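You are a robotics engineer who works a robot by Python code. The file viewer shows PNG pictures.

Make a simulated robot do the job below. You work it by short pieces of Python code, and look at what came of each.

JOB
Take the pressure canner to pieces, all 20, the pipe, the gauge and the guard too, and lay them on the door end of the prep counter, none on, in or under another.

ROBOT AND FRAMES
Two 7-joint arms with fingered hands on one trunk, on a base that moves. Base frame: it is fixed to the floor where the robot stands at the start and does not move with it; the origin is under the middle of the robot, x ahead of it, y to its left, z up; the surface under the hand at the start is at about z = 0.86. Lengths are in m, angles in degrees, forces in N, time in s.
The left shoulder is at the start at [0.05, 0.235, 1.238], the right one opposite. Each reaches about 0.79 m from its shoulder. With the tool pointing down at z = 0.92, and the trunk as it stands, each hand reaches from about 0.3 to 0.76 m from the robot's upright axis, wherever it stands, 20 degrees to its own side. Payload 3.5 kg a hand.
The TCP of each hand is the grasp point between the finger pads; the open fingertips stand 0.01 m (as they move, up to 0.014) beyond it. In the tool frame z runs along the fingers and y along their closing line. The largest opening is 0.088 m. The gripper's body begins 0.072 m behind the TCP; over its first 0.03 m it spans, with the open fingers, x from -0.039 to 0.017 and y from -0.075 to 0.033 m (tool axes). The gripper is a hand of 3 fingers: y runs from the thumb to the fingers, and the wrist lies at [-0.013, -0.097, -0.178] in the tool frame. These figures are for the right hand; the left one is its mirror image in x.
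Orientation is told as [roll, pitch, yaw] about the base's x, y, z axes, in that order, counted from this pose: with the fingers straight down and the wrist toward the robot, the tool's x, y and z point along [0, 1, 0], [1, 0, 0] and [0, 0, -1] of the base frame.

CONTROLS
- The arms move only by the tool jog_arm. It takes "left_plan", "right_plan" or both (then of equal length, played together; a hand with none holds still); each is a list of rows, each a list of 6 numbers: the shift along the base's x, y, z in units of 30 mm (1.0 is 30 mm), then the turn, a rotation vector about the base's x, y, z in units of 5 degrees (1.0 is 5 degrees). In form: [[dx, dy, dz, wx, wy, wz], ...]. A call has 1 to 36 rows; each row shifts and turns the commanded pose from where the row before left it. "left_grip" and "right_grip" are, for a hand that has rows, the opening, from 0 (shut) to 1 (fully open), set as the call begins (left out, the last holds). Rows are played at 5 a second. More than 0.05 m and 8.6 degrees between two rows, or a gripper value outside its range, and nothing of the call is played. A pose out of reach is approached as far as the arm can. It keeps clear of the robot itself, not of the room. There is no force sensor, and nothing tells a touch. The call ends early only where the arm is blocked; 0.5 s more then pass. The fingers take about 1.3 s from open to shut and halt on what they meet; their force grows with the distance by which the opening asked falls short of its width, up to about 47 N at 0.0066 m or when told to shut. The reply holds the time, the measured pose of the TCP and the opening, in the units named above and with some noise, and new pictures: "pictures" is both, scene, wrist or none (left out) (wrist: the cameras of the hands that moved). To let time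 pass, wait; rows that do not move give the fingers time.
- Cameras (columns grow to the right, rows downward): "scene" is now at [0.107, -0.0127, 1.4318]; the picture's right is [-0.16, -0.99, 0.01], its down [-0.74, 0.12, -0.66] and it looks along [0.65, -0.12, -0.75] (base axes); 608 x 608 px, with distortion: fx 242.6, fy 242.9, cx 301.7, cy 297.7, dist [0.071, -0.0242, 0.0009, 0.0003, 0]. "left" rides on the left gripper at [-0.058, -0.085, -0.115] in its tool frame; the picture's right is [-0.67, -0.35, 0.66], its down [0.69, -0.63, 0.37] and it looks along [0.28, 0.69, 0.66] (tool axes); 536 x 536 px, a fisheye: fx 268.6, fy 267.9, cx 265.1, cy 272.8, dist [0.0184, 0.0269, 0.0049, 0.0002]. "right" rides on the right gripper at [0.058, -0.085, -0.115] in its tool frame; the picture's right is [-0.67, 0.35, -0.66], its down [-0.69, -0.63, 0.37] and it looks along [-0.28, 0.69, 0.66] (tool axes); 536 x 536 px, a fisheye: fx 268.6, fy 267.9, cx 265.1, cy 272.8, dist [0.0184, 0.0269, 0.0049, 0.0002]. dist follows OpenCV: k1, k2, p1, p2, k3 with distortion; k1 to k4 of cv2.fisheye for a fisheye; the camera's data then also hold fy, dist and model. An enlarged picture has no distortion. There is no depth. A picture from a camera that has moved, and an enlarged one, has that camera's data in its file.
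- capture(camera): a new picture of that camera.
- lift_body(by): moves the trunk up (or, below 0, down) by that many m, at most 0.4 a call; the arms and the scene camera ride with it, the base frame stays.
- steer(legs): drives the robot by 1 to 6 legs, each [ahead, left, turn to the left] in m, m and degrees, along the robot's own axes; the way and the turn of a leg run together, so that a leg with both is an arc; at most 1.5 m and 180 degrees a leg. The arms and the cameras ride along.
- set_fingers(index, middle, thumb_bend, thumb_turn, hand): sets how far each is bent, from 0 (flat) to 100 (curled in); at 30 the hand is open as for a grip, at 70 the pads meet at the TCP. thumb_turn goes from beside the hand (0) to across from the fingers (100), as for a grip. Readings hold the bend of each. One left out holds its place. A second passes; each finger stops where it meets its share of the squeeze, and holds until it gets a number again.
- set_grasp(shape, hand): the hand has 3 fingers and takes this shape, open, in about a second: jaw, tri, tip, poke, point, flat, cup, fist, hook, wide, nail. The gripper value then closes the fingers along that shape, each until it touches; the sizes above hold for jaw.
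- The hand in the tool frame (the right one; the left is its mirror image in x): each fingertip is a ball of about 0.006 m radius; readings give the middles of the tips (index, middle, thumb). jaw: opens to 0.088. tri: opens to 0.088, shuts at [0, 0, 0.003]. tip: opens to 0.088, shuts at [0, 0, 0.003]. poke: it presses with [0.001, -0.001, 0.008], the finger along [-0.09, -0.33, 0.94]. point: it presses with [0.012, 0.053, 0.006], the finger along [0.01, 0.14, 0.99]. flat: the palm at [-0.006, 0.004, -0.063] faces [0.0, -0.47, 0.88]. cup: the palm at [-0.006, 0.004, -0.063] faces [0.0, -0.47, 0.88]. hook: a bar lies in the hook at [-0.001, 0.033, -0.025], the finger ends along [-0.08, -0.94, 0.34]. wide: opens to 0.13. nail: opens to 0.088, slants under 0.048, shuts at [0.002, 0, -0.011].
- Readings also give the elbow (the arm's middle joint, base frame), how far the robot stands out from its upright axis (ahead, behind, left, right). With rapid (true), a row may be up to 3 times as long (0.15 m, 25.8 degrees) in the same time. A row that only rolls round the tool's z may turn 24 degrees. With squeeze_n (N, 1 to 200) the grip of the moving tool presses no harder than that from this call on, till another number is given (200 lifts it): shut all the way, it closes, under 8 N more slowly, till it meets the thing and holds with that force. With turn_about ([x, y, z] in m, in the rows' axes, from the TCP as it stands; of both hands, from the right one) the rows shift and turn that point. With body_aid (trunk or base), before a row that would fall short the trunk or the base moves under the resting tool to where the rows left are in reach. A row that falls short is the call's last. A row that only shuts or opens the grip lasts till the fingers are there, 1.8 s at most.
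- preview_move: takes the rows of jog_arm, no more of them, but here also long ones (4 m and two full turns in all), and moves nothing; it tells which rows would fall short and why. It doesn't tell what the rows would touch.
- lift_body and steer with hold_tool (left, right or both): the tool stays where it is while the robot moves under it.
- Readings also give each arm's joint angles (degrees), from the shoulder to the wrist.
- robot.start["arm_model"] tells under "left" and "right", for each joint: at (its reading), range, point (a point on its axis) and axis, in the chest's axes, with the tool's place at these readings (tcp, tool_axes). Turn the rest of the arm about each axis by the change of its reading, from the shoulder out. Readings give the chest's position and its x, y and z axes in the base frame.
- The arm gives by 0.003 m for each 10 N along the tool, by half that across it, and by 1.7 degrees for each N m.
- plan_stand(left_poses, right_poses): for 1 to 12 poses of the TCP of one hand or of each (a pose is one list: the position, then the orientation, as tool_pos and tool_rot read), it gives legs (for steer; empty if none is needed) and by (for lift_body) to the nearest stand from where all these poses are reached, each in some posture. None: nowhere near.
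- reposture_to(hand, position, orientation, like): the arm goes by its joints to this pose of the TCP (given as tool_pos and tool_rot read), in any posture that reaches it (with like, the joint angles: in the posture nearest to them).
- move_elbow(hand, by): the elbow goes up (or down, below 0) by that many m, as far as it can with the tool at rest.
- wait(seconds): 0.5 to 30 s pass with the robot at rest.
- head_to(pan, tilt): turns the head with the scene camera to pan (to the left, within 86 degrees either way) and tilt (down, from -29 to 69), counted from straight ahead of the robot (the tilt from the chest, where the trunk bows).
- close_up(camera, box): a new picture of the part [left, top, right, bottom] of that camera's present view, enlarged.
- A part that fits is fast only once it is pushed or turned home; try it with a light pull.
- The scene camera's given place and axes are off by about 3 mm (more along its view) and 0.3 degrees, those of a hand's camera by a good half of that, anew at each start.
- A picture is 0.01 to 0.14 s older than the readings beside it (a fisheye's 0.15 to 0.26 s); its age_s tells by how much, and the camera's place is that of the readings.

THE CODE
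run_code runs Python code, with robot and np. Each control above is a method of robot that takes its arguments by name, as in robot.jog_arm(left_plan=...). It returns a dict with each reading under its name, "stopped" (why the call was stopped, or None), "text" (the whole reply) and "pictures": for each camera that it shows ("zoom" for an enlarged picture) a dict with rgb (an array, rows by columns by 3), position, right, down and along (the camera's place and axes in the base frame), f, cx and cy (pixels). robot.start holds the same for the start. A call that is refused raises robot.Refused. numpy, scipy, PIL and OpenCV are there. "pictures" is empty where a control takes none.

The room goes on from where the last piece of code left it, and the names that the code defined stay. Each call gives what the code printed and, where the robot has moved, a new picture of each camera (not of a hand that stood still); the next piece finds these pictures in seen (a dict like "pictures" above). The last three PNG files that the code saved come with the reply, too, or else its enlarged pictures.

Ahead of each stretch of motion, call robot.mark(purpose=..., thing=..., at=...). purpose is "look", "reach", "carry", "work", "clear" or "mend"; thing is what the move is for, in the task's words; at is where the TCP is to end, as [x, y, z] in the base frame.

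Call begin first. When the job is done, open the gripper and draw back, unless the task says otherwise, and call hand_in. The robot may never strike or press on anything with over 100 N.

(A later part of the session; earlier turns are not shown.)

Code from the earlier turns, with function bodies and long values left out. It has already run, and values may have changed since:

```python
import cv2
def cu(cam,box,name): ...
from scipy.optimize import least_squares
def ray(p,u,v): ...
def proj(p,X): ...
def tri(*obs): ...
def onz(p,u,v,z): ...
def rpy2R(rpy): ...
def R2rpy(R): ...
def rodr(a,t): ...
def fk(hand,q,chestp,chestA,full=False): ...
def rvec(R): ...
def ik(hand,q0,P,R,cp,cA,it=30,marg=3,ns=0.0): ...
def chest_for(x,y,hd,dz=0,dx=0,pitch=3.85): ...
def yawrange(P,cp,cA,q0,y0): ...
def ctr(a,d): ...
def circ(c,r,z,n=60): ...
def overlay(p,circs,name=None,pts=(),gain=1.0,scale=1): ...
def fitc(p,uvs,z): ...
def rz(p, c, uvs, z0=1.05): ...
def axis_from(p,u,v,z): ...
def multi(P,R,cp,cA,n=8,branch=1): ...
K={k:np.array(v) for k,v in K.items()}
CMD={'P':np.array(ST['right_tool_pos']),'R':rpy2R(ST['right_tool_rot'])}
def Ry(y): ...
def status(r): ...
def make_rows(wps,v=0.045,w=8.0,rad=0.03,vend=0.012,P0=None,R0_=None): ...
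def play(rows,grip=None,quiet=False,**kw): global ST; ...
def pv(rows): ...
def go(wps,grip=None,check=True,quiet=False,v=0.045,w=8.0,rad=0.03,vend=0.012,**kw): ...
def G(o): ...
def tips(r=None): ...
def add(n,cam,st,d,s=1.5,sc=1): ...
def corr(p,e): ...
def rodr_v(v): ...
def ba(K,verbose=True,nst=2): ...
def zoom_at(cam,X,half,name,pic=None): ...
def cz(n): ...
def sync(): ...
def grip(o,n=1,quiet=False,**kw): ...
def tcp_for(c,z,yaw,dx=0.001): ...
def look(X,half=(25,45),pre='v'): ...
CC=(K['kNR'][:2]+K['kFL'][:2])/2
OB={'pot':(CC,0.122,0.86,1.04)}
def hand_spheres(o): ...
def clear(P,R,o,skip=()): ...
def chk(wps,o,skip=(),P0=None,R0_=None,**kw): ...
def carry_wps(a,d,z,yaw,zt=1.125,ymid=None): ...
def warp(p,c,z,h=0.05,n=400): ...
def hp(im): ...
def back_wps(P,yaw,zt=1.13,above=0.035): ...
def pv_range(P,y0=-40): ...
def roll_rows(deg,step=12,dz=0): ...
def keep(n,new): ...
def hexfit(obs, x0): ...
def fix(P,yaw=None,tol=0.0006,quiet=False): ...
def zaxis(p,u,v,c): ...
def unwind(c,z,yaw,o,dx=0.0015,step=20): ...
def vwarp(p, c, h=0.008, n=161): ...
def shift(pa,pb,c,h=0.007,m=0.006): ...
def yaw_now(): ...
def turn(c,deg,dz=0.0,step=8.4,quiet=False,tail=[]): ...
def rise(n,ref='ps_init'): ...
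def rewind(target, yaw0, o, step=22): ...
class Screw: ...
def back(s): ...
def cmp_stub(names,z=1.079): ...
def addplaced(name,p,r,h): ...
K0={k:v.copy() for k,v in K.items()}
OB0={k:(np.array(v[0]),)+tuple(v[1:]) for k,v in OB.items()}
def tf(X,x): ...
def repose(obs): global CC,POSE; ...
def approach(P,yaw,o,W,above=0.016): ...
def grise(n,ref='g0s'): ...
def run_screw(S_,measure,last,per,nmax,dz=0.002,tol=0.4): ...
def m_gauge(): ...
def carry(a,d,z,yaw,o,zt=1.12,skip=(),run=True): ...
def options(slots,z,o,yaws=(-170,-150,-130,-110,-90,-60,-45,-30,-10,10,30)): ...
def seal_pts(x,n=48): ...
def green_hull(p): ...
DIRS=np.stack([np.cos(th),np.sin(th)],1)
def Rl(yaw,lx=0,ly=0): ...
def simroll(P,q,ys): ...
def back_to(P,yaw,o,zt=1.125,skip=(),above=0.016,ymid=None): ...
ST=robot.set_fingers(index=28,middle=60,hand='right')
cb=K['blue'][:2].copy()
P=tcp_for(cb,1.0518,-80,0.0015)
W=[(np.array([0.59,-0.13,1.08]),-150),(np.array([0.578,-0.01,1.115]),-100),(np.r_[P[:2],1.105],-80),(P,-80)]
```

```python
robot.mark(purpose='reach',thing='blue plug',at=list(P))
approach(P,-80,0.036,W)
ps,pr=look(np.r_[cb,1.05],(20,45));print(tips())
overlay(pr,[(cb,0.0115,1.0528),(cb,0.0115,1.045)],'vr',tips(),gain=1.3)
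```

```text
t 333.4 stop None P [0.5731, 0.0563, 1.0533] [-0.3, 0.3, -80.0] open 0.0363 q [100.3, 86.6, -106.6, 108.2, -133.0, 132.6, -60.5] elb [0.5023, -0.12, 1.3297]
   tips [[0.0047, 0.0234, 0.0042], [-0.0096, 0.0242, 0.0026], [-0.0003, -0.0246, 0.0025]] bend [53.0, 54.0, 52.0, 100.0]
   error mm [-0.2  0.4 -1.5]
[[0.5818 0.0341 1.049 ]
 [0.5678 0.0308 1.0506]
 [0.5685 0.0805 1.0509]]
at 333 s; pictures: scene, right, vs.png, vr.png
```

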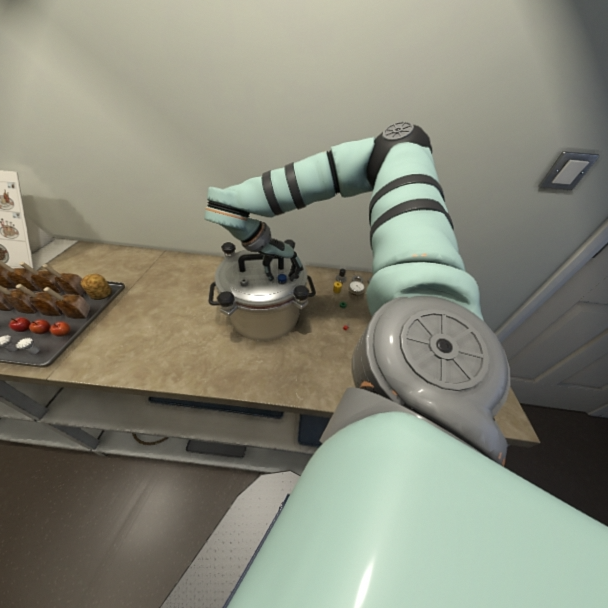

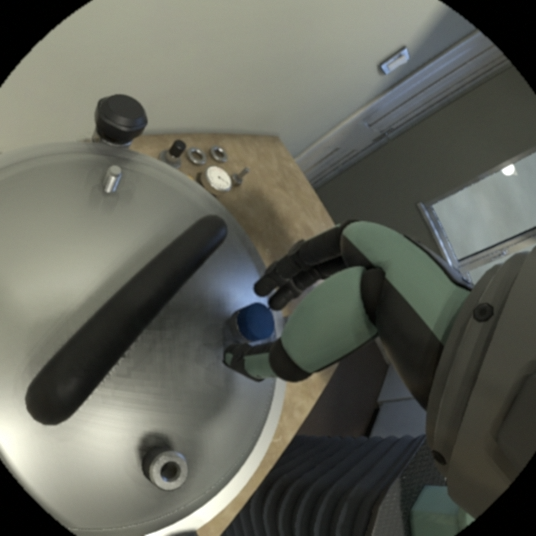

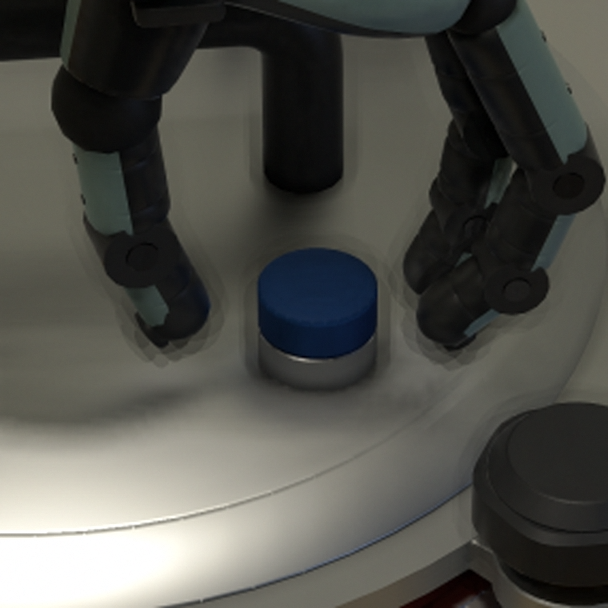

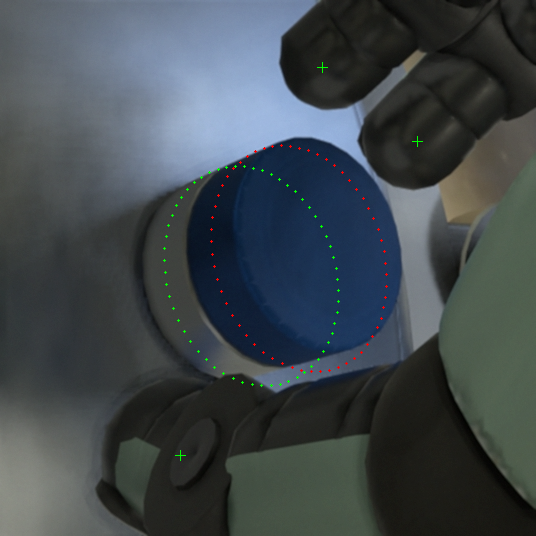

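```python
X,res=tri((cz('vs'),317,286),(cz('vr'),318,247));print(X,res)
grip(0,squeeze_n=10)
robot.mark(purpose='carry',thing='blue plug',at=list(np.r_[ctr(0.24,0.275),0.88]))
play([[0,0,x/30,0,0,0] for x in(2,3,4,5)])
ps,pr=look(np.r_[cb,1.055],(20,45))
```

```text
[0.5709 0.0555 1.0537] [0.5038 0.5038]
t 335.1 stop None P [0.5743, 0.0578, 1.0534] [-0.1, 0.2, -80.0] open 0.0138 q [100.5, 86.6, -106.6, 108.1, -133.2, 132.7, -60.8] elb [0.5064, -0.1201, 1.3301]
   tips [[0.0054, 0.0097, 0.0027], [-0.01, 0.0102, 0.0026], [0.0016, -0.0097, 0.001]] bend [68.0, 66.0, 62.0, 100.0]
t 336.8 stop None P [0.5719, 0.0561, 1.065] [-0.3, 0.2, -80.0] open 0.0073 q [102.9, 87.3, -107.4, 108.4, -133.7, 135.0, -62.8] elb [0.5001, -0.1239, 1.3346]
   tips [[0.0043, 0.0016, 0.0022], [-0.0101, 0.0098, 0.0039], [0.0021, -0.0099, 0.002]] bend [72.0, 66.0, 66.0, 100.0]
at 337 s; pictures: scene, right, vs.png, vr.png
```

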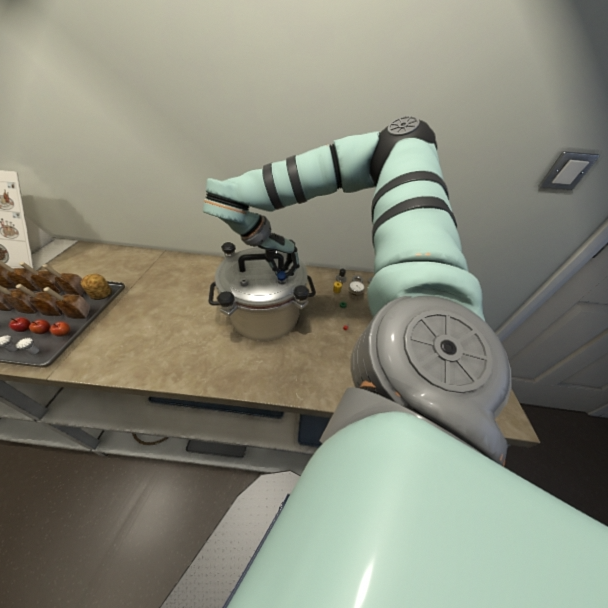

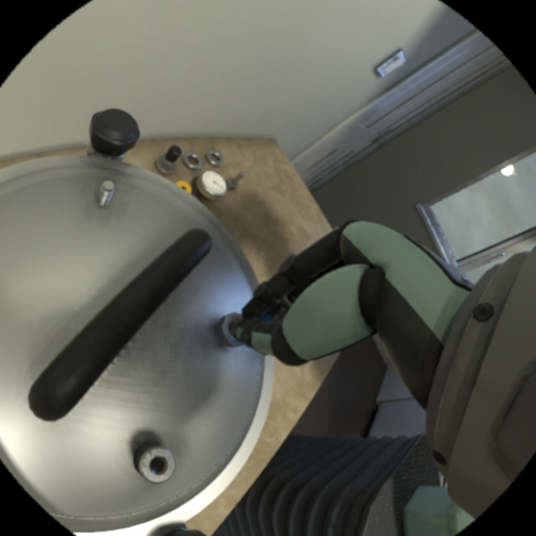

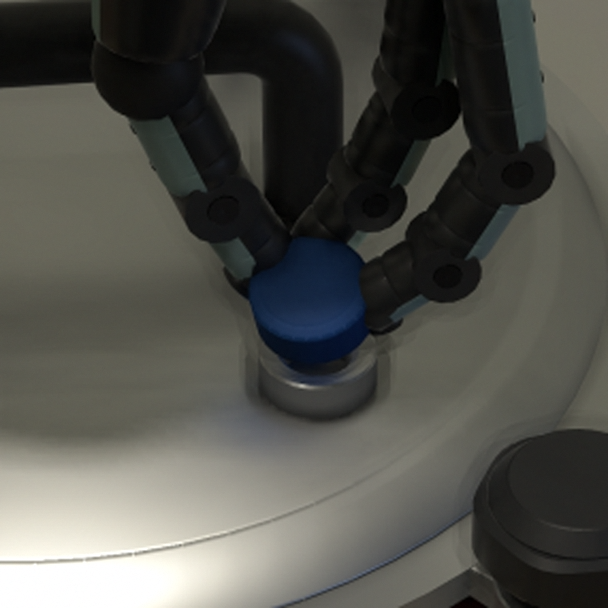

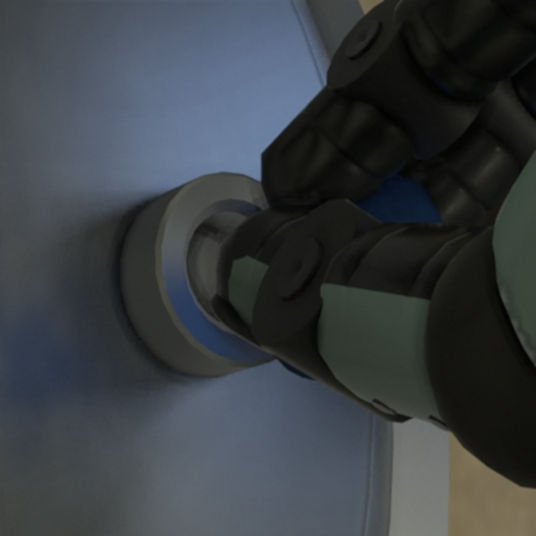

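```python
robot.mark(purpose='mend',thing='blue plug',at=list(np.r_[cb,1.052]))
play([[0,0,-x/30,0,0,0] for x in(2,3,3,3,2)],grip=0,squeeze_n=3)
ps,pr=look(np.r_[cb,1.055],(20,45))
```

```text
t 338.4 stop None P [0.5728, 0.0559, 1.0547] [-0.2, 0.2, -80.0] open 0.0001 q [100.6, 86.8, -106.7, 108.3, -133.2, 132.8, -60.8] elb [0.5052, -0.1221, 1.3283]
   tips [[0.0052, 0.0031, 0.0036], [-0.0087, 0.0029, 0.0039], [0.0002, -0.0076, 0.003]] bend [70.0, 71.0, 70.0, 100.0]
at 338 s; pictures: scene, right, vs.png, vr.png
```

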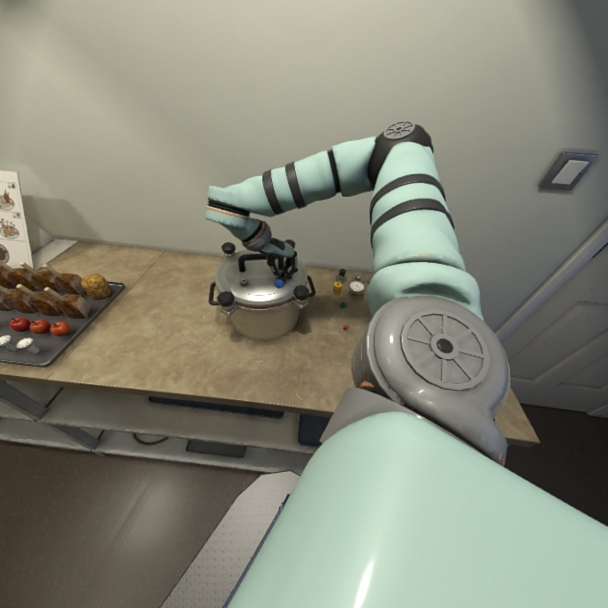

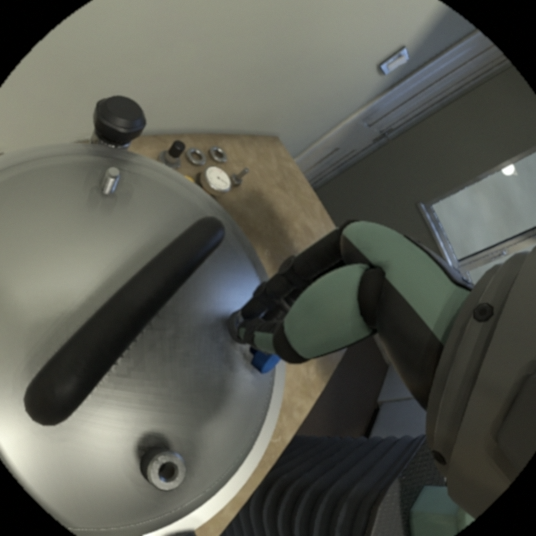

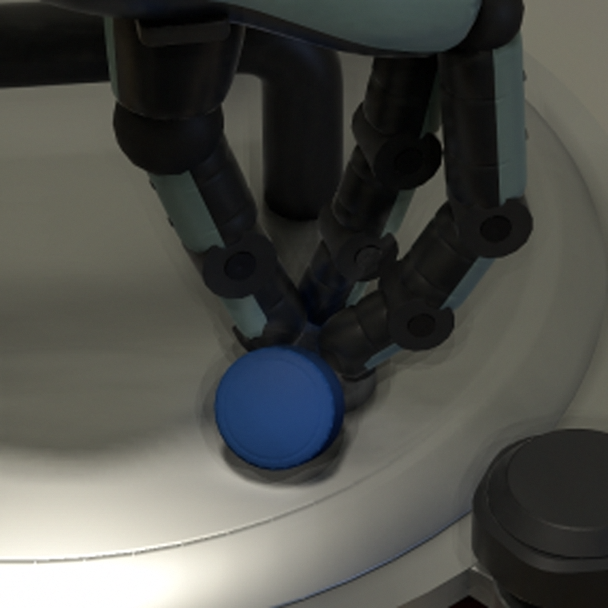

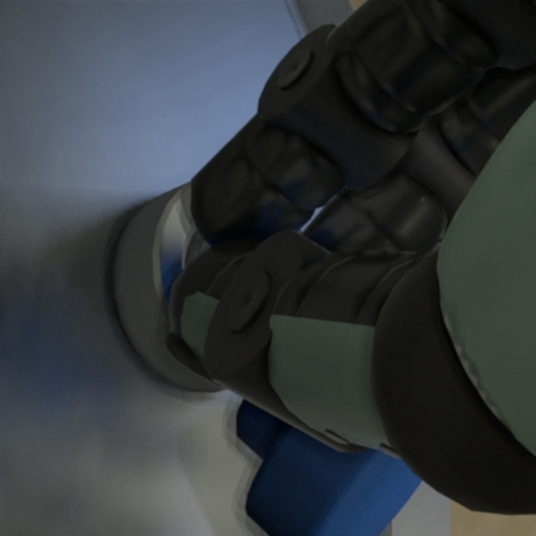

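```python
ps=zoom_at('scene',[0.555,0.06,1.045],22,'pl_s');pr=zoom_at('right',[0.555,0.06,1.045],45,'pl_r')
```

```text
at 338 s; pictures: pl_s.png, pl_r.png
```

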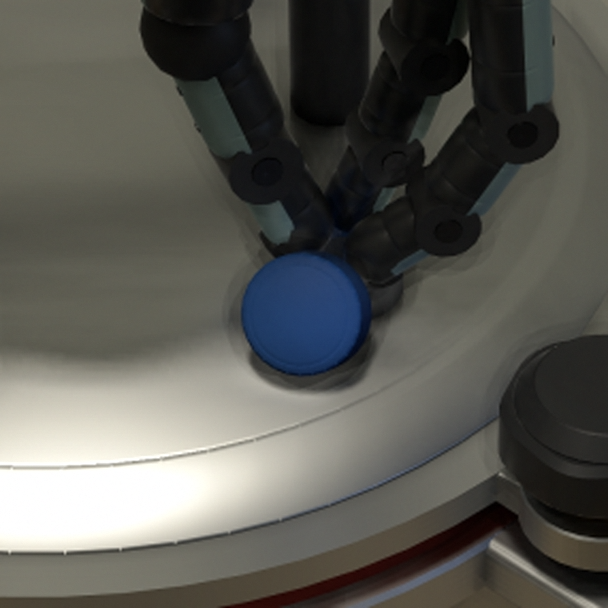

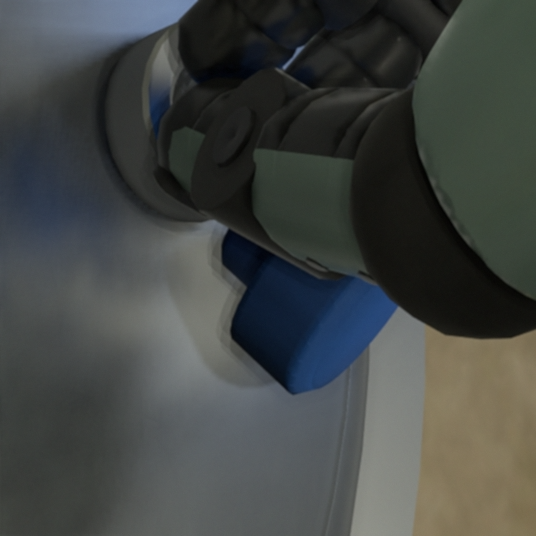

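```python
sync();go([(CMD['P']+[0.004,0,0.012],None),(CMD['P']+[0.002,0,0.036],None)],v=0.012,rad=0.006)
ps=zoom_at('scene',[0.555,0.06,1.045],22,'pl_s');pr=zoom_at('right',[0.555,0.06,1.045],40,'pl_r')
```

```text
t 339.6 stop None P [0.5751, 0.0545, 1.0892] [-0.2, 0.2, -80.1] open 0.0001 q [107.6, 88.1, -109.4, 107.7, -135.3, 139.1, -67.6] elb [0.4976, -0.1271, 1.3465]
   tips [[0.0046, 0.0027, 0.0031], [-0.0085, 0.0006, 0.0028], [-0.0001, -0.0041, 0.0024]] bend [70.0, 71.0, 70.0, 100.0]
at 340 s; pictures: scene, right, pl_s.png, pl_r.png
```

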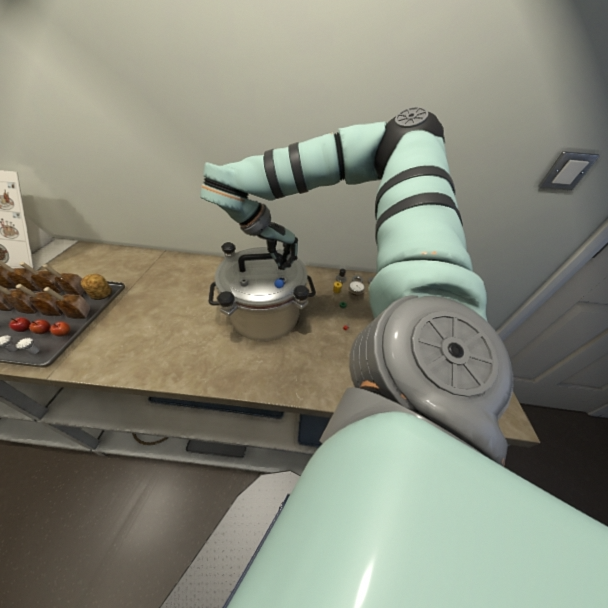

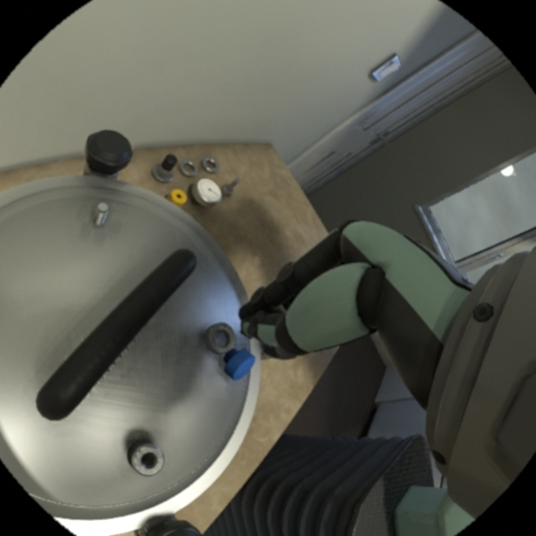

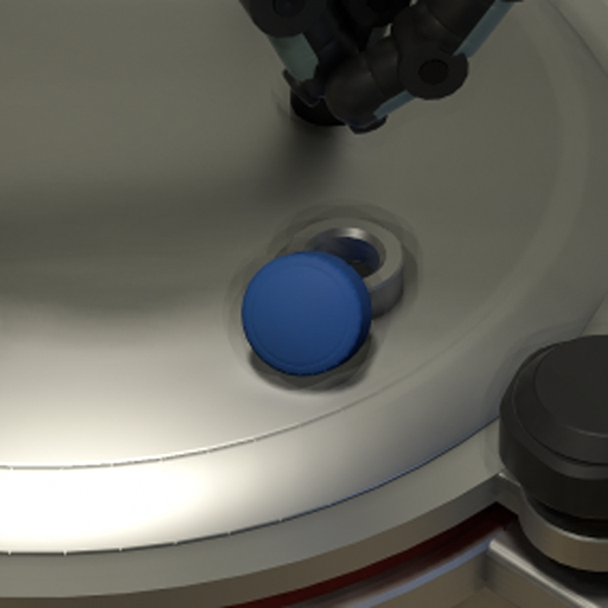

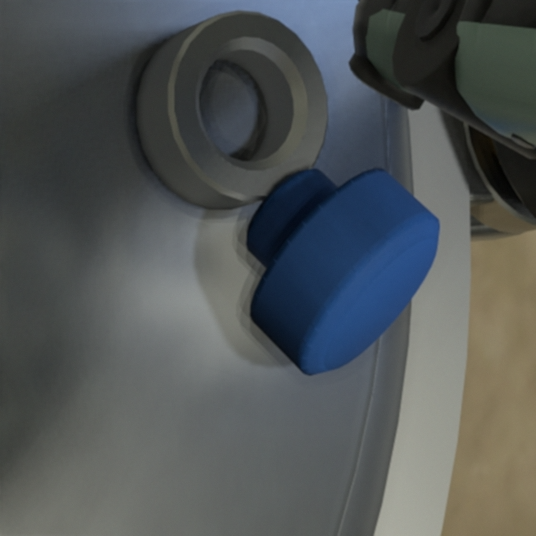

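```python
def plug_pts(x,n=48):
    a=np.array([np.cos(x[4])*np.cos(x[3]),np.cos(x[4])*np.sin(x[3]),np.sin(x[4])]);e=np.array([-np.sin(x[3]),np.cos(x[3]),0]);f=np.cross(a,e);t=np.linspace(0,2*np.pi,n,endpoint=False)
    ring=np.outer(np.cos(t),e)+np.outer(np.sin(t),f)
    return np.vstack([x[:3]+ring*(x[5]-0.001)+a*x[6]/2,x[:3]+ring*x[5]+a*(x[6]/2-0.001),x[:3]+ring*x[5]-a*x[6]/2,x[:3]+ring*x[7]-a*(x[6]/2+x[8])])
def blue_px(p):
    r,g,b=[p['rgb'][...,i].astype(int) for i in range(3)]
    m=((b>r*1.9+6)).astype(np.uint8);m=cv2.morphologyEx(m,cv2.MORPH_OPEN,np.ones((5,5)))
    n,lab,st,ce=cv2.connectedComponentsWithStats(m);k=1+np.argmax(st[1:,4])
    return np.argwhere(lab==k)[:,::-1].astype(float)
H=[(cz(n),(blue_px(cz(n))@DIRS.T).max(0)) for n in('pl_s','pl_r')]
x0=np.array([0.552,0.06,1.046,np.radians(175),np.radians(40),0.0113,0.008,0.007,0.006])
s=least_squares(lambda x:np.r_[np.concatenate([(proj(p,plug_pts(x))@DIRS.T).max(0)-h for p,h in H]),(x[5:]-x0[5:])/0.0005],x0,x_scale=[.001]*3+[.1,.1]+[.001]*4,loss='soft_l1',f_scale=2)
PL=s.x;print(PL,np.degrees(PL[3:5]),np.abs(s.fun).max())
overlay(cz('pl_r'),[],'o1',list(plug_pts(PL,16)),gain=1.3)
print('seat',tri((cz('pl_s'),346,251),(cz('pl_r'),250,108)))
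```

```text
[0.5479 0.0616 1.0514 2.6953 0.5261 0.0111 0.0032 0.0055 0.0131] [154.4281  30.1445] 25.6857972838619
seat (array([0.5709, 0.0546, 1.0465]), array([1.116, 1.116]))
at 340 s; pictures: o1.png
```

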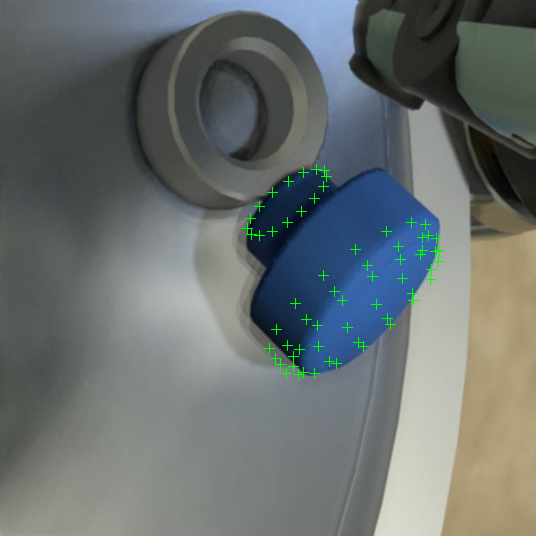

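```python
X,res=tri((cz('pl_s'),306,312),(cz('pl_r'),345,270));print(X,res)
def ff(x):
    y=np.r_[x[:5],0.0113,0.0085,0.006,0.006]
    return np.concatenate([(proj(p,plug_pts(y))@DIRS.T).max(0)-h-x[5+2*i:7+2*i]@DIRS.T for i,(p,h) in enumerate(H)]+[x[5:]/2])
s=least_squares(ff,np.r_[X,np.radians(165),np.radians(40),0,0,0,0],x_scale=[.001]*3+[.1,.1]+[1]*4)
PL=np.r_[s.x[:5],0.0113,0.0085,0.006,0.006];print(s.x,np.degrees(PL[3:5]),np.abs(s.fun).max())
overlay(cz('pl_r'),[],'o1',list(plug_pts(PL,16)),gain=1.3);print(plug_pts(PL)[:,2].min())
```

```text
[0.5504 0.0612 1.0497] [1.6209 1.6209]
[ 0.5507  0.0601  1.0495  2.812   0.6932 14.1142 -4.9196 -6.0709  4.9761] [161.1149  39.7184] 7.05711379020887
1.0380929978178375
at 340 s; pictures: o1.png
```

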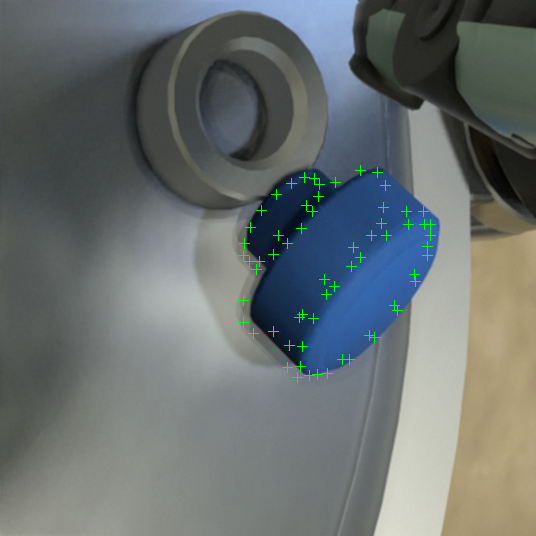

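```python
OB.pop('plug');OB['seat']=(cb,0.0115,1.03,1.046);OB0['seat']=(K0['blue'][:2],0.0115,1.03,1.046)
HC=np.array([0.5505,0.0607,1.0497])
for t in(0,15,25,35):
    Rg=Rl(-107,0,t);ax=-Rg[:,2];Pg=HC+ax*0.003+Rg[:,0]*0.001
    tp=np.array([[0.005,0.022,0.003],[-0.009,0.022,0.003],[0,-0.022,0.003]])@Rg.T+Pg
    print(t,ax.round(2),tp[:,2].round(4),end=' ');chk([(Pg+ax*0.02+[0,0,0.012],Rg),(Pg,Rg)],0.032,('pot',),rad=0.008)
```

```text
0 [-0. -0.  1.] [1.0497 1.0497 1.0497] rows 7 fingers (0.006, 'kNR', 6) body (0.038, 'lidhandle5', 6) | every row is in reach
15 [-0.25  0.08  0.97] [1.0513 1.0476 1.05  ] rows 7 fingers (0.003, 'kNR', 6) body (0.048, 'pin', 6) | every row is in reach
25 [-0.4   0.12  0.91] [1.0522 1.0463 1.0501] rows 8 fingers (0.002, 'kNR', 7) body (0.045, 'pin', 7) | every row is in reach
35 [-0.55  0.17  0.82] [1.0531 1.0451 1.0503] rows 9 fingers (0.0, 'kNR', 8) body (0.043, 'pin', 8) | every row is in reach
at 340 s; pictures: scene
```

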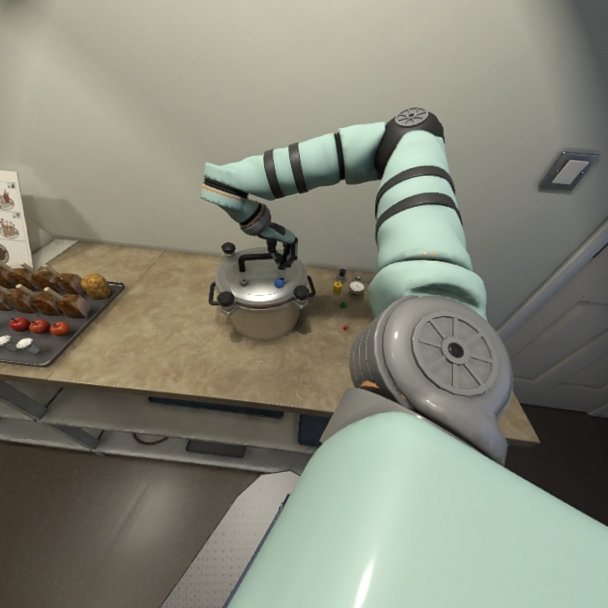

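```python
Rg=Rl(-104,0,22);ax=-Rg[:,2];Pg=HC+ax*0.003+Rg[:,0]*0.0008
robot.mark(purpose='mend',thing='blue plug',at=list(Pg))
sync();go([(Pg+ax*0.018+[0,0,0.012],Rg),(Pg+ax*0.012,Rg)],grip=G(0.033),rad=0.008,quiet=True)
e=Pg-np.array(ST['right_tool_pos']);play([list(e/0.03*f)+[0,0,0] for f in(0.4,0.35,0.25)]);print((Pg-np.array(ST['right_tool_pos']))*1000)
ps,pr=look(HC,(20,45));print(tips())
```

```text
t 342.3 stop None P [0.5505, 0.0602, 1.0538] [21.9, -0.3, -103.8] open 0.0326 q [100.1, 81.0, -107.3, 113.3, -135.0, 137.9, -22.4] elb [0.5078, -0.0936, 1.33]
   tips [[0.0045, 0.0217, 0.0026], [-0.0095, 0.0236, 0.0031], [0.0001, -0.0232, 0.002]] bend [55.0, 55.0, 56.0, 100.0]
[-0.3707  0.5924 -1.0188]
[[0.5503 0.0379 1.0532]
 [0.5374 0.0391 1.0475]
 [0.5568 0.0825 1.0519]]
at 342 s; pictures: scene, right, vs.png, vr.png
```

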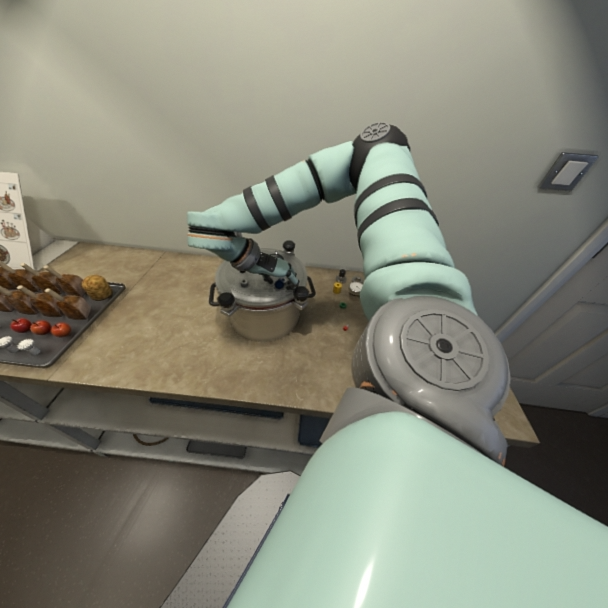

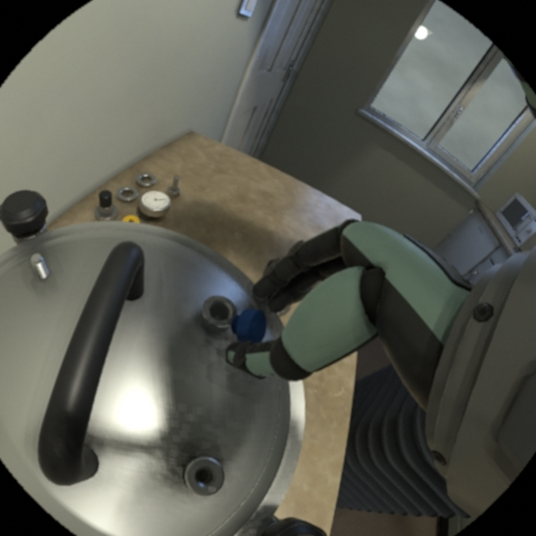

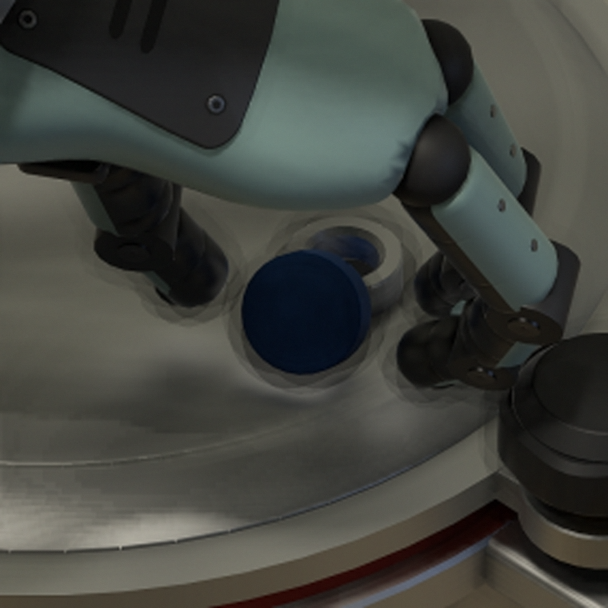

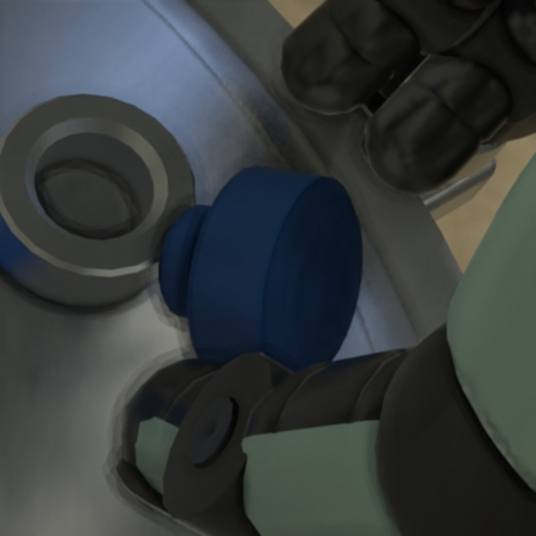

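```python
def intool(X): return (rpy2R(ST['right_tool_rot']).T@(np.array(X)-ST['right_tool_pos'])*1000).round(1)
X,res=tri((cz('vs'),306,312),(cz('vr'),277,272));print(X,res,intool(X))
play([list(-ax*0.0012/0.03)+[0,0,0]],quiet=True)
grip(0.0135,squeeze_n=3)
ps,pr=look(HC,(20,45),'u')
play([[0,0,x/30,0,0,0] for x in(2,3,5,6,4)])
ps,pr=look(HC+[0,0,0.02],(20,45))
```

```text
[0.551  0.062  1.0482] [0.6722 0.6722] [-2.1 -1.9  5.2]
t 343.7 stop None P [0.5508, 0.0609, 1.0525] [21.9, -0.3, -103.8] open 0.019 q [100.0, 81.0, -107.2, 113.3, -135.1, 137.7, -22.3] elb [0.5078, -0.0936, 1.33]
   tips [[0.0056, 0.0132, 0.0026], [-0.0085, 0.014, 0.0026], [-0.0005, -0.016, 0.0022]] bend [64.0, 63.0, 61.0, 100.0]
t 345.0 stop None P [0.55, 0.0616, 1.0727] [21.9, -0.3, -103.8] open 0.0182 q [104.0, 81.8, -108.7, 113.6, -135.4, 140.7, -25.4] elb [0.5043, -0.0969, 1.3386]
   tips [[0.005, 0.0114, 0.0029], [-0.0085, 0.014, 0.0026], [-0.0005, -0.016, 0.0022]] bend [65.0, 63.0, 61.0, 100.0]
at 345 s; pictures: scene, right, ur.png, vs.png, vr.png
```

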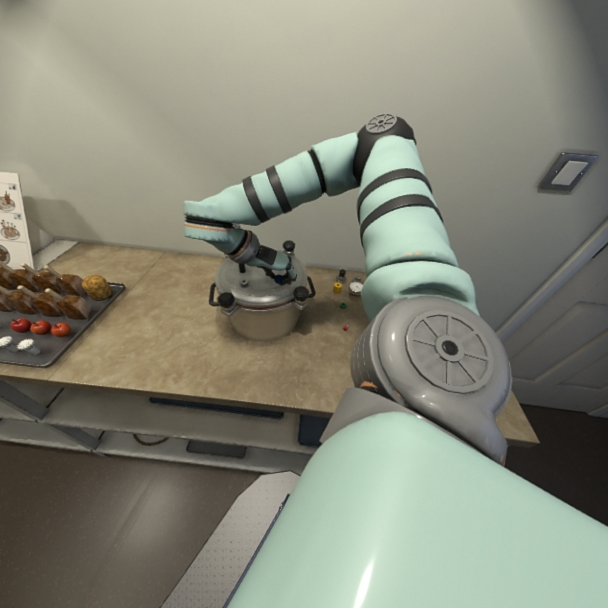

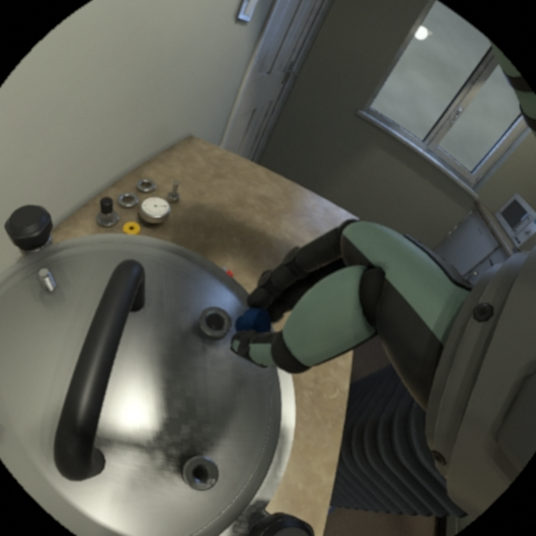

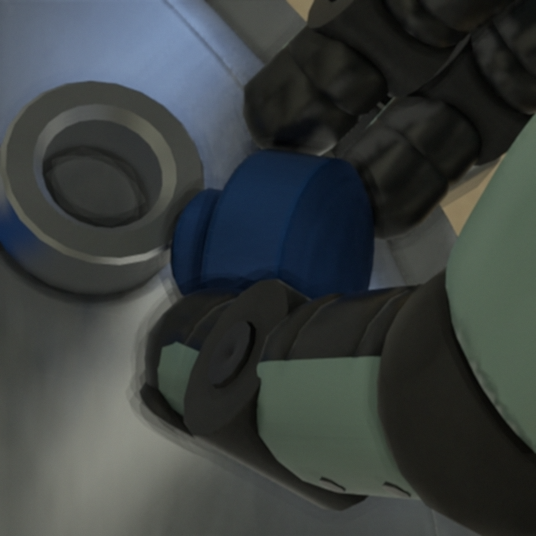

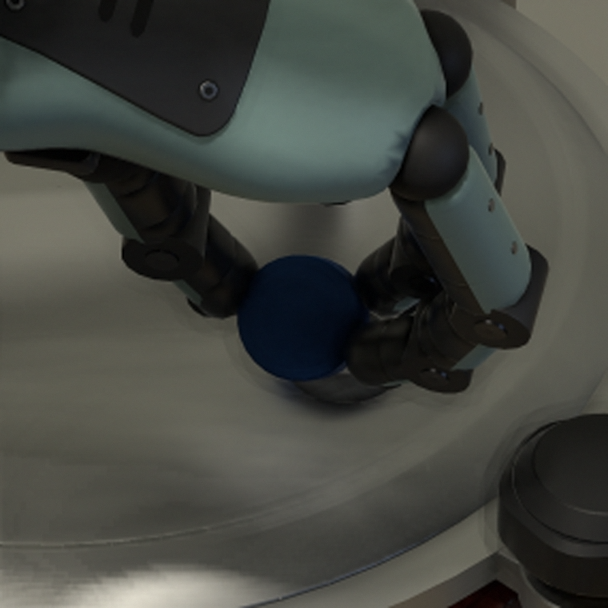

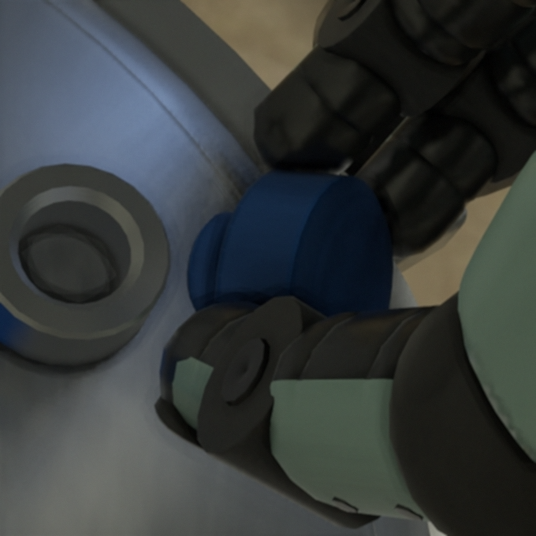

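```python
robot.mark(purpose='carry',thing='blue plug',at=list(np.r_[ctr(0.25,0.26),0.878]))
sync();c=CMD['P'].copy();p=ctr(0.25,0.26);Re=Rl(-115,0,-14);z=0.8778
W=[(c+[0,-0.005,0.03],None),(np.r_[c[:2]+(p-c[:2])*0.45,1.105],Rl(-110,0,5)),(np.r_[p+[0,0.02],1.04],Re),(np.r_[p,z+0.06],Re),(np.r_[p,z],Re)]
assert chk(W,0.022,v=0.038,rad=0.02)>0.005
go(W,v=0.038,rad=0.02,vend=0.005)
print('held',ST['right_opening'])
_=look(CMD['P']-[0,0,0.005],(0,45),'u')
```

```text
rows 16 fingers (0.02, 'kNR', 0) body (0.056, 'p_pipe', 15) | every row is in reach
t 349.4 stop None P [0.5505, -0.2926, 0.8771] [-13.6, -0.1, -115.2] open 0.018 q [80.7, 106.1, -144.9, 88.5, -91.4, 76.0, -59.4] elb [0.4654, -0.2382, 1.2938]
   tips [[0.005, 0.0114, 0.0029], [-0.0085, 0.014, 0.0026], [-0.0005, -0.016, 0.0022]] bend [66.0, 63.0, 61.0, 100.0]
held 0.018
at 349 s; pictures: scene, right, ur.png
```

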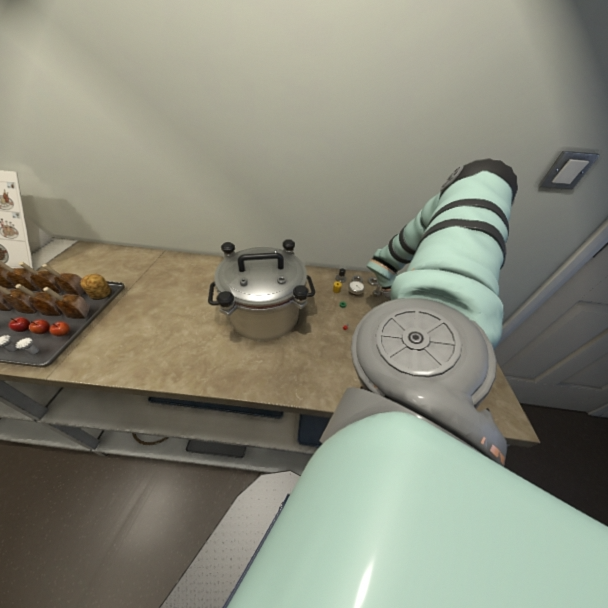

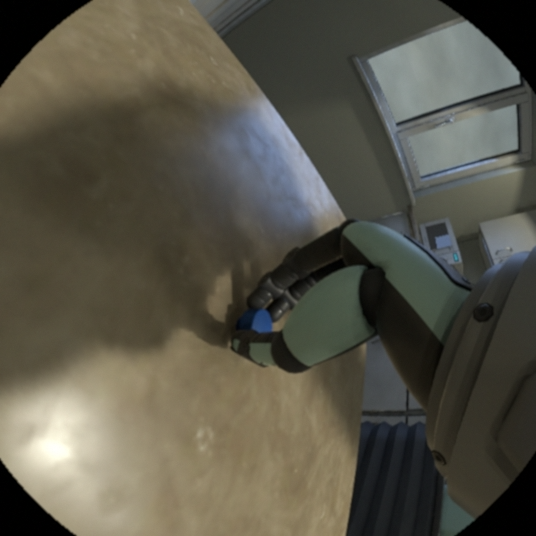

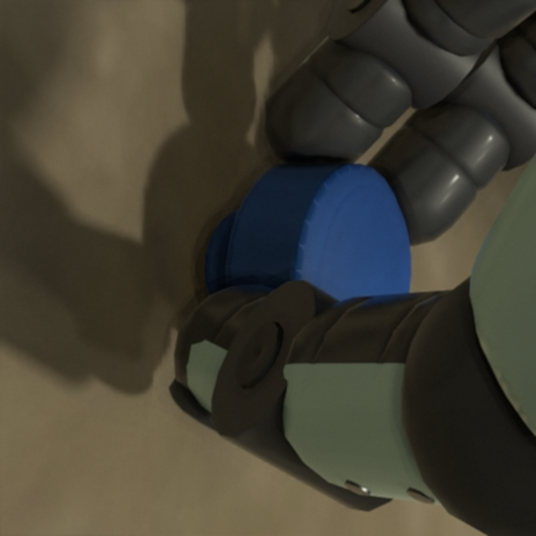

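```python
robot.mark(purpose='clear',thing='blue plug',at=list(CMD['P']+[0,0,0.07]))
grip(0.046)
addplaced('plug',p,0.016,0.02)
_=look(CMD['P']-[0,0,0.005],(0,60),'u')
ps=zoom_at('scene',np.r_[CC,1.04],50,'t8');overlay(ps,[],'t8',[K[k] for k in('kNL','kNR','kFL','kFR')])
for k in('kFL','kFR','kNL','kNR'): print(k,K[k],pv_range(np.r_[K[k][:2],1.046],-50))
```

```text
t 351.0 stop None P [0.5507, -0.2926, 0.8772] [-13.6, -0.1, -115.2] open 0.0449 q [80.8, 106.2, -144.9, 88.4, -91.4, 76.0, -59.4] elb [0.4654, -0.2382, 1.2938]
   tips [[0.0047, 0.0282, 0.0031], [-0.009, 0.0297, 0.0028], [-0.0002, -0.0299, 0.0021]] bend [50.0, 49.0, 50.0, 100.0]
kFL [0.7134 0.2073 1.0492] [(-80, '(row 18: the arm is stretched; short by 0.003 m and 12.0 degrees; another posture of the a'), (50, '(row 25: joint 7 at its end (1 is at the shoulder); short by 0.0 m and 9.0 degrees; no cle')]
kFR [0.7361 0.0353 1.05  ] [(-120, '(row 20: the arm is stretched; short by 0.003 m and 7.0 degrees; another posture of the ar'), (40, '(row 22: joint 7 at its end (1 is at the shoulder); short by 0.0 m and 11.0 degrees; no cl')]
kNL [0.5068 0.1825 1.0504] [(-280, 'ok'), (80, '(row 27: joint 7 at its end (1 is at the shoulder); short by 0.0 m and 7.0 degrees; anothe')]
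kNR [0.5295 0.0104 1.0497] [(-290, 'ok'), (190, 'ok')]
at 351 s; pictures: scene, right, ur.png, t8.png
```

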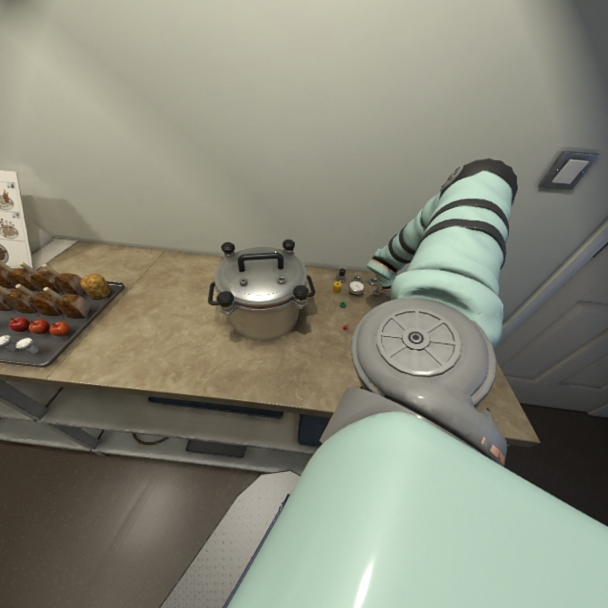

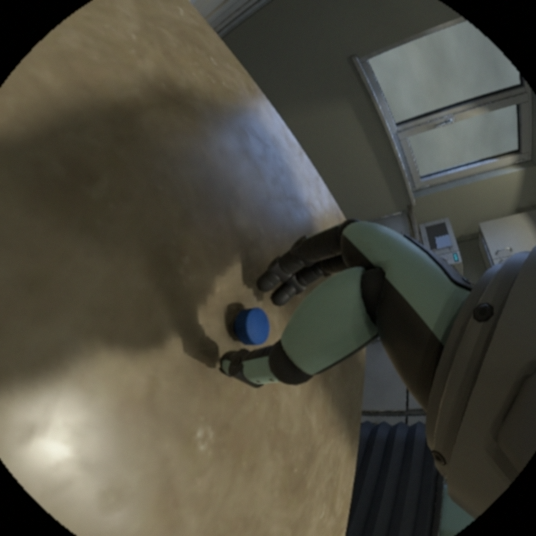

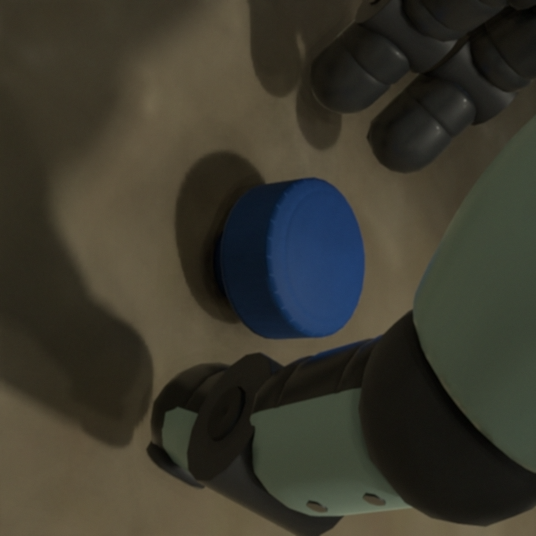

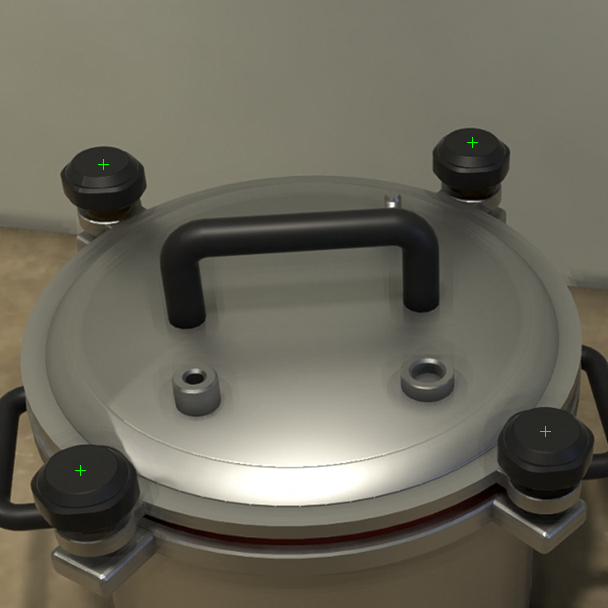

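```python
def knob_goto(k,yaw,zt=1.125,o=0.05):
    P=tcp_for(K[k],1.0452,yaw,0.001)
    robot.mark(purpose='reach',thing='knob',at=list(P))
    back_to(P,yaw,o,zt=zt,skip=(k,'pot','p_'))
    ps,pr=look(K[k]-[0,0,0.005],(20,50));keep('vs',k+'0s');keep('vr',k+'0r')
    overlay(pr,[(K[k],0.0128,1.0497),(K[k],0.0188,1.0455)],'vr',tips(),gain=1.8);overlay(ps,[(K[k],0.0128,1.0497)],'vs',gain=1.5)
    print(proj(ps,K[k]),proj(pr,K[k]))
sync();knob_goto('kFL',-72)
```

```text
rows 20 fingers (0.029, 'lidhandle8', 12) body (0.068, 'lidhandle8', 12) | every row is in reach
t 357.3 stop None P [0.7139, 0.2052, 1.0434] [-0.2, 0.0, -72.3] open 0.0484 q [92.8, 46.0, -105.9, 32.9, -134.2, 126.9, -100.1] elb [0.4805, 0.0795, 1.2621]
   tips [[0.0054, 0.0296, 0.0032], [-0.0088, 0.0304, 0.0028], [-0.0001, -0.032, 0.0028]] bend [48.0, 48.0, 48.0, 100.0]
   error mm [0.4 2.4 1.8]
[[308.3854 283.3203]] [[314.6355 248.3565]]
at 357 s; pictures: scene, right, vr.png, vs.png
```

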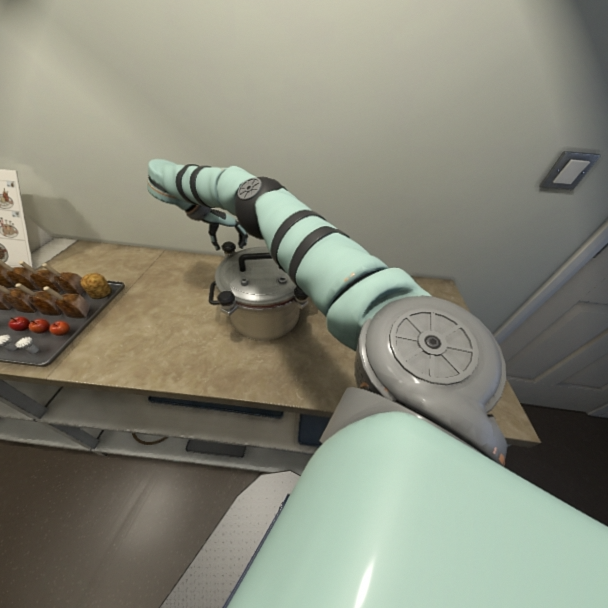

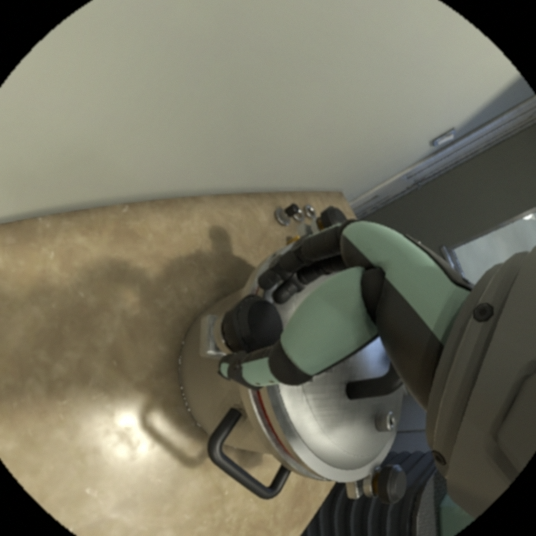

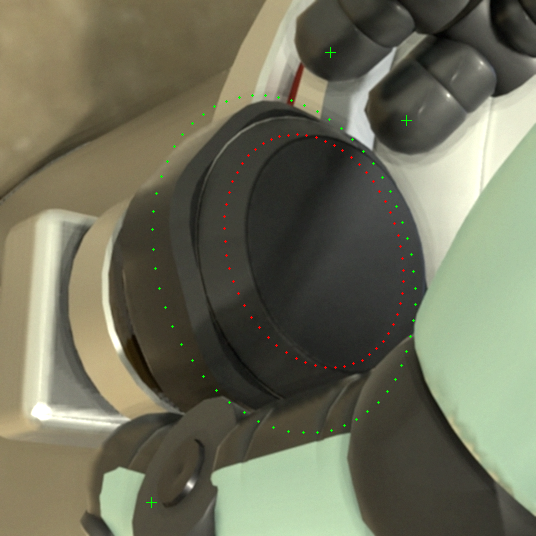

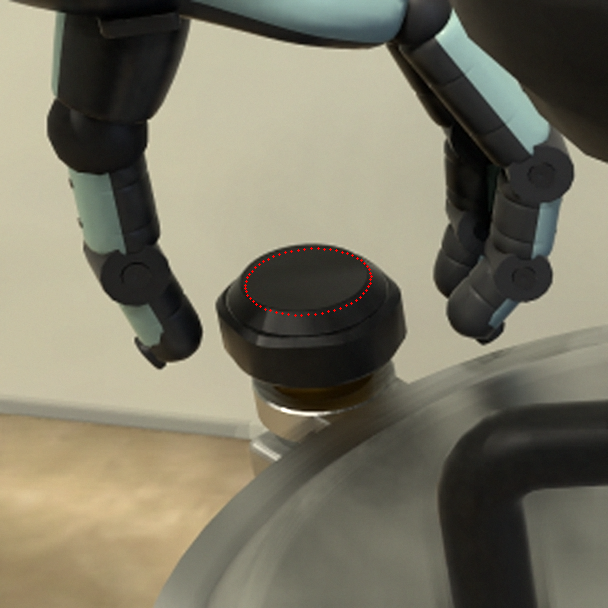

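```python
X,res=tri((cz('kFL0s'),307,279),(cz('kFL0r'),336,252));print(X,res,K['kFL'],intool(X))
ck=0.5*(X[:2]+K['kFL'][:2])
def stroke(s,dz=0.001,pull=0):
    grip(getattr(s,'shut',0),squeeze_n=s.sq,quiet=True);z0=ST['right_tool_pos'][2];o0=ST['right_opening']
    turn(s.c,s.y1-s.y0,dz,quiet=True,tail=[[0,0,pull/2/0.03,0,0,0]]*2 if pull else [])
    s.n+=1;print('stroke',s.n,'t',ST['time_s'],ST['stopped'],'P',ST['right_tool_pos'],ST['right_tool_rot'],'dz mm',round((ST['right_tool_pos'][2]-z0)*1000,1),'open',o0,ST['right_opening'],ST['right_fingertips'])
Screw.stroke=stroke
robot.mark(purpose='work',thing='knob',at=list(np.r_[ck,1.045]))
SK=Screw(ck,1.0445,-72,46,0.048,15,CMD['P']+[0,0.001,0.001],dx=0.0006);SK.shut=0.02
SK.stroke(dz=0.001)
ps,pr=look(np.r_[ck,1.045],(20,50));keep('vs','kFL1s')
```

```text
[0.712  0.207  1.0512] [0.1253 0.1253] [0.7134 0.2073 1.0492] [-1.3 -2.3 -7.8]
stroke 1 t 362.1 None P [0.7112, 0.2078, 1.0449] [-0.5, 0.2, 46.0] dz mm 0.9 open 0.0308 0.0308 [[0.0045, 0.022, 0.0035], [-0.0106, 0.0214, 0.0028], [0.0, -0.022, 0.0021]]
at 362 s; pictures: scene, right, vs.png, vr.png
```

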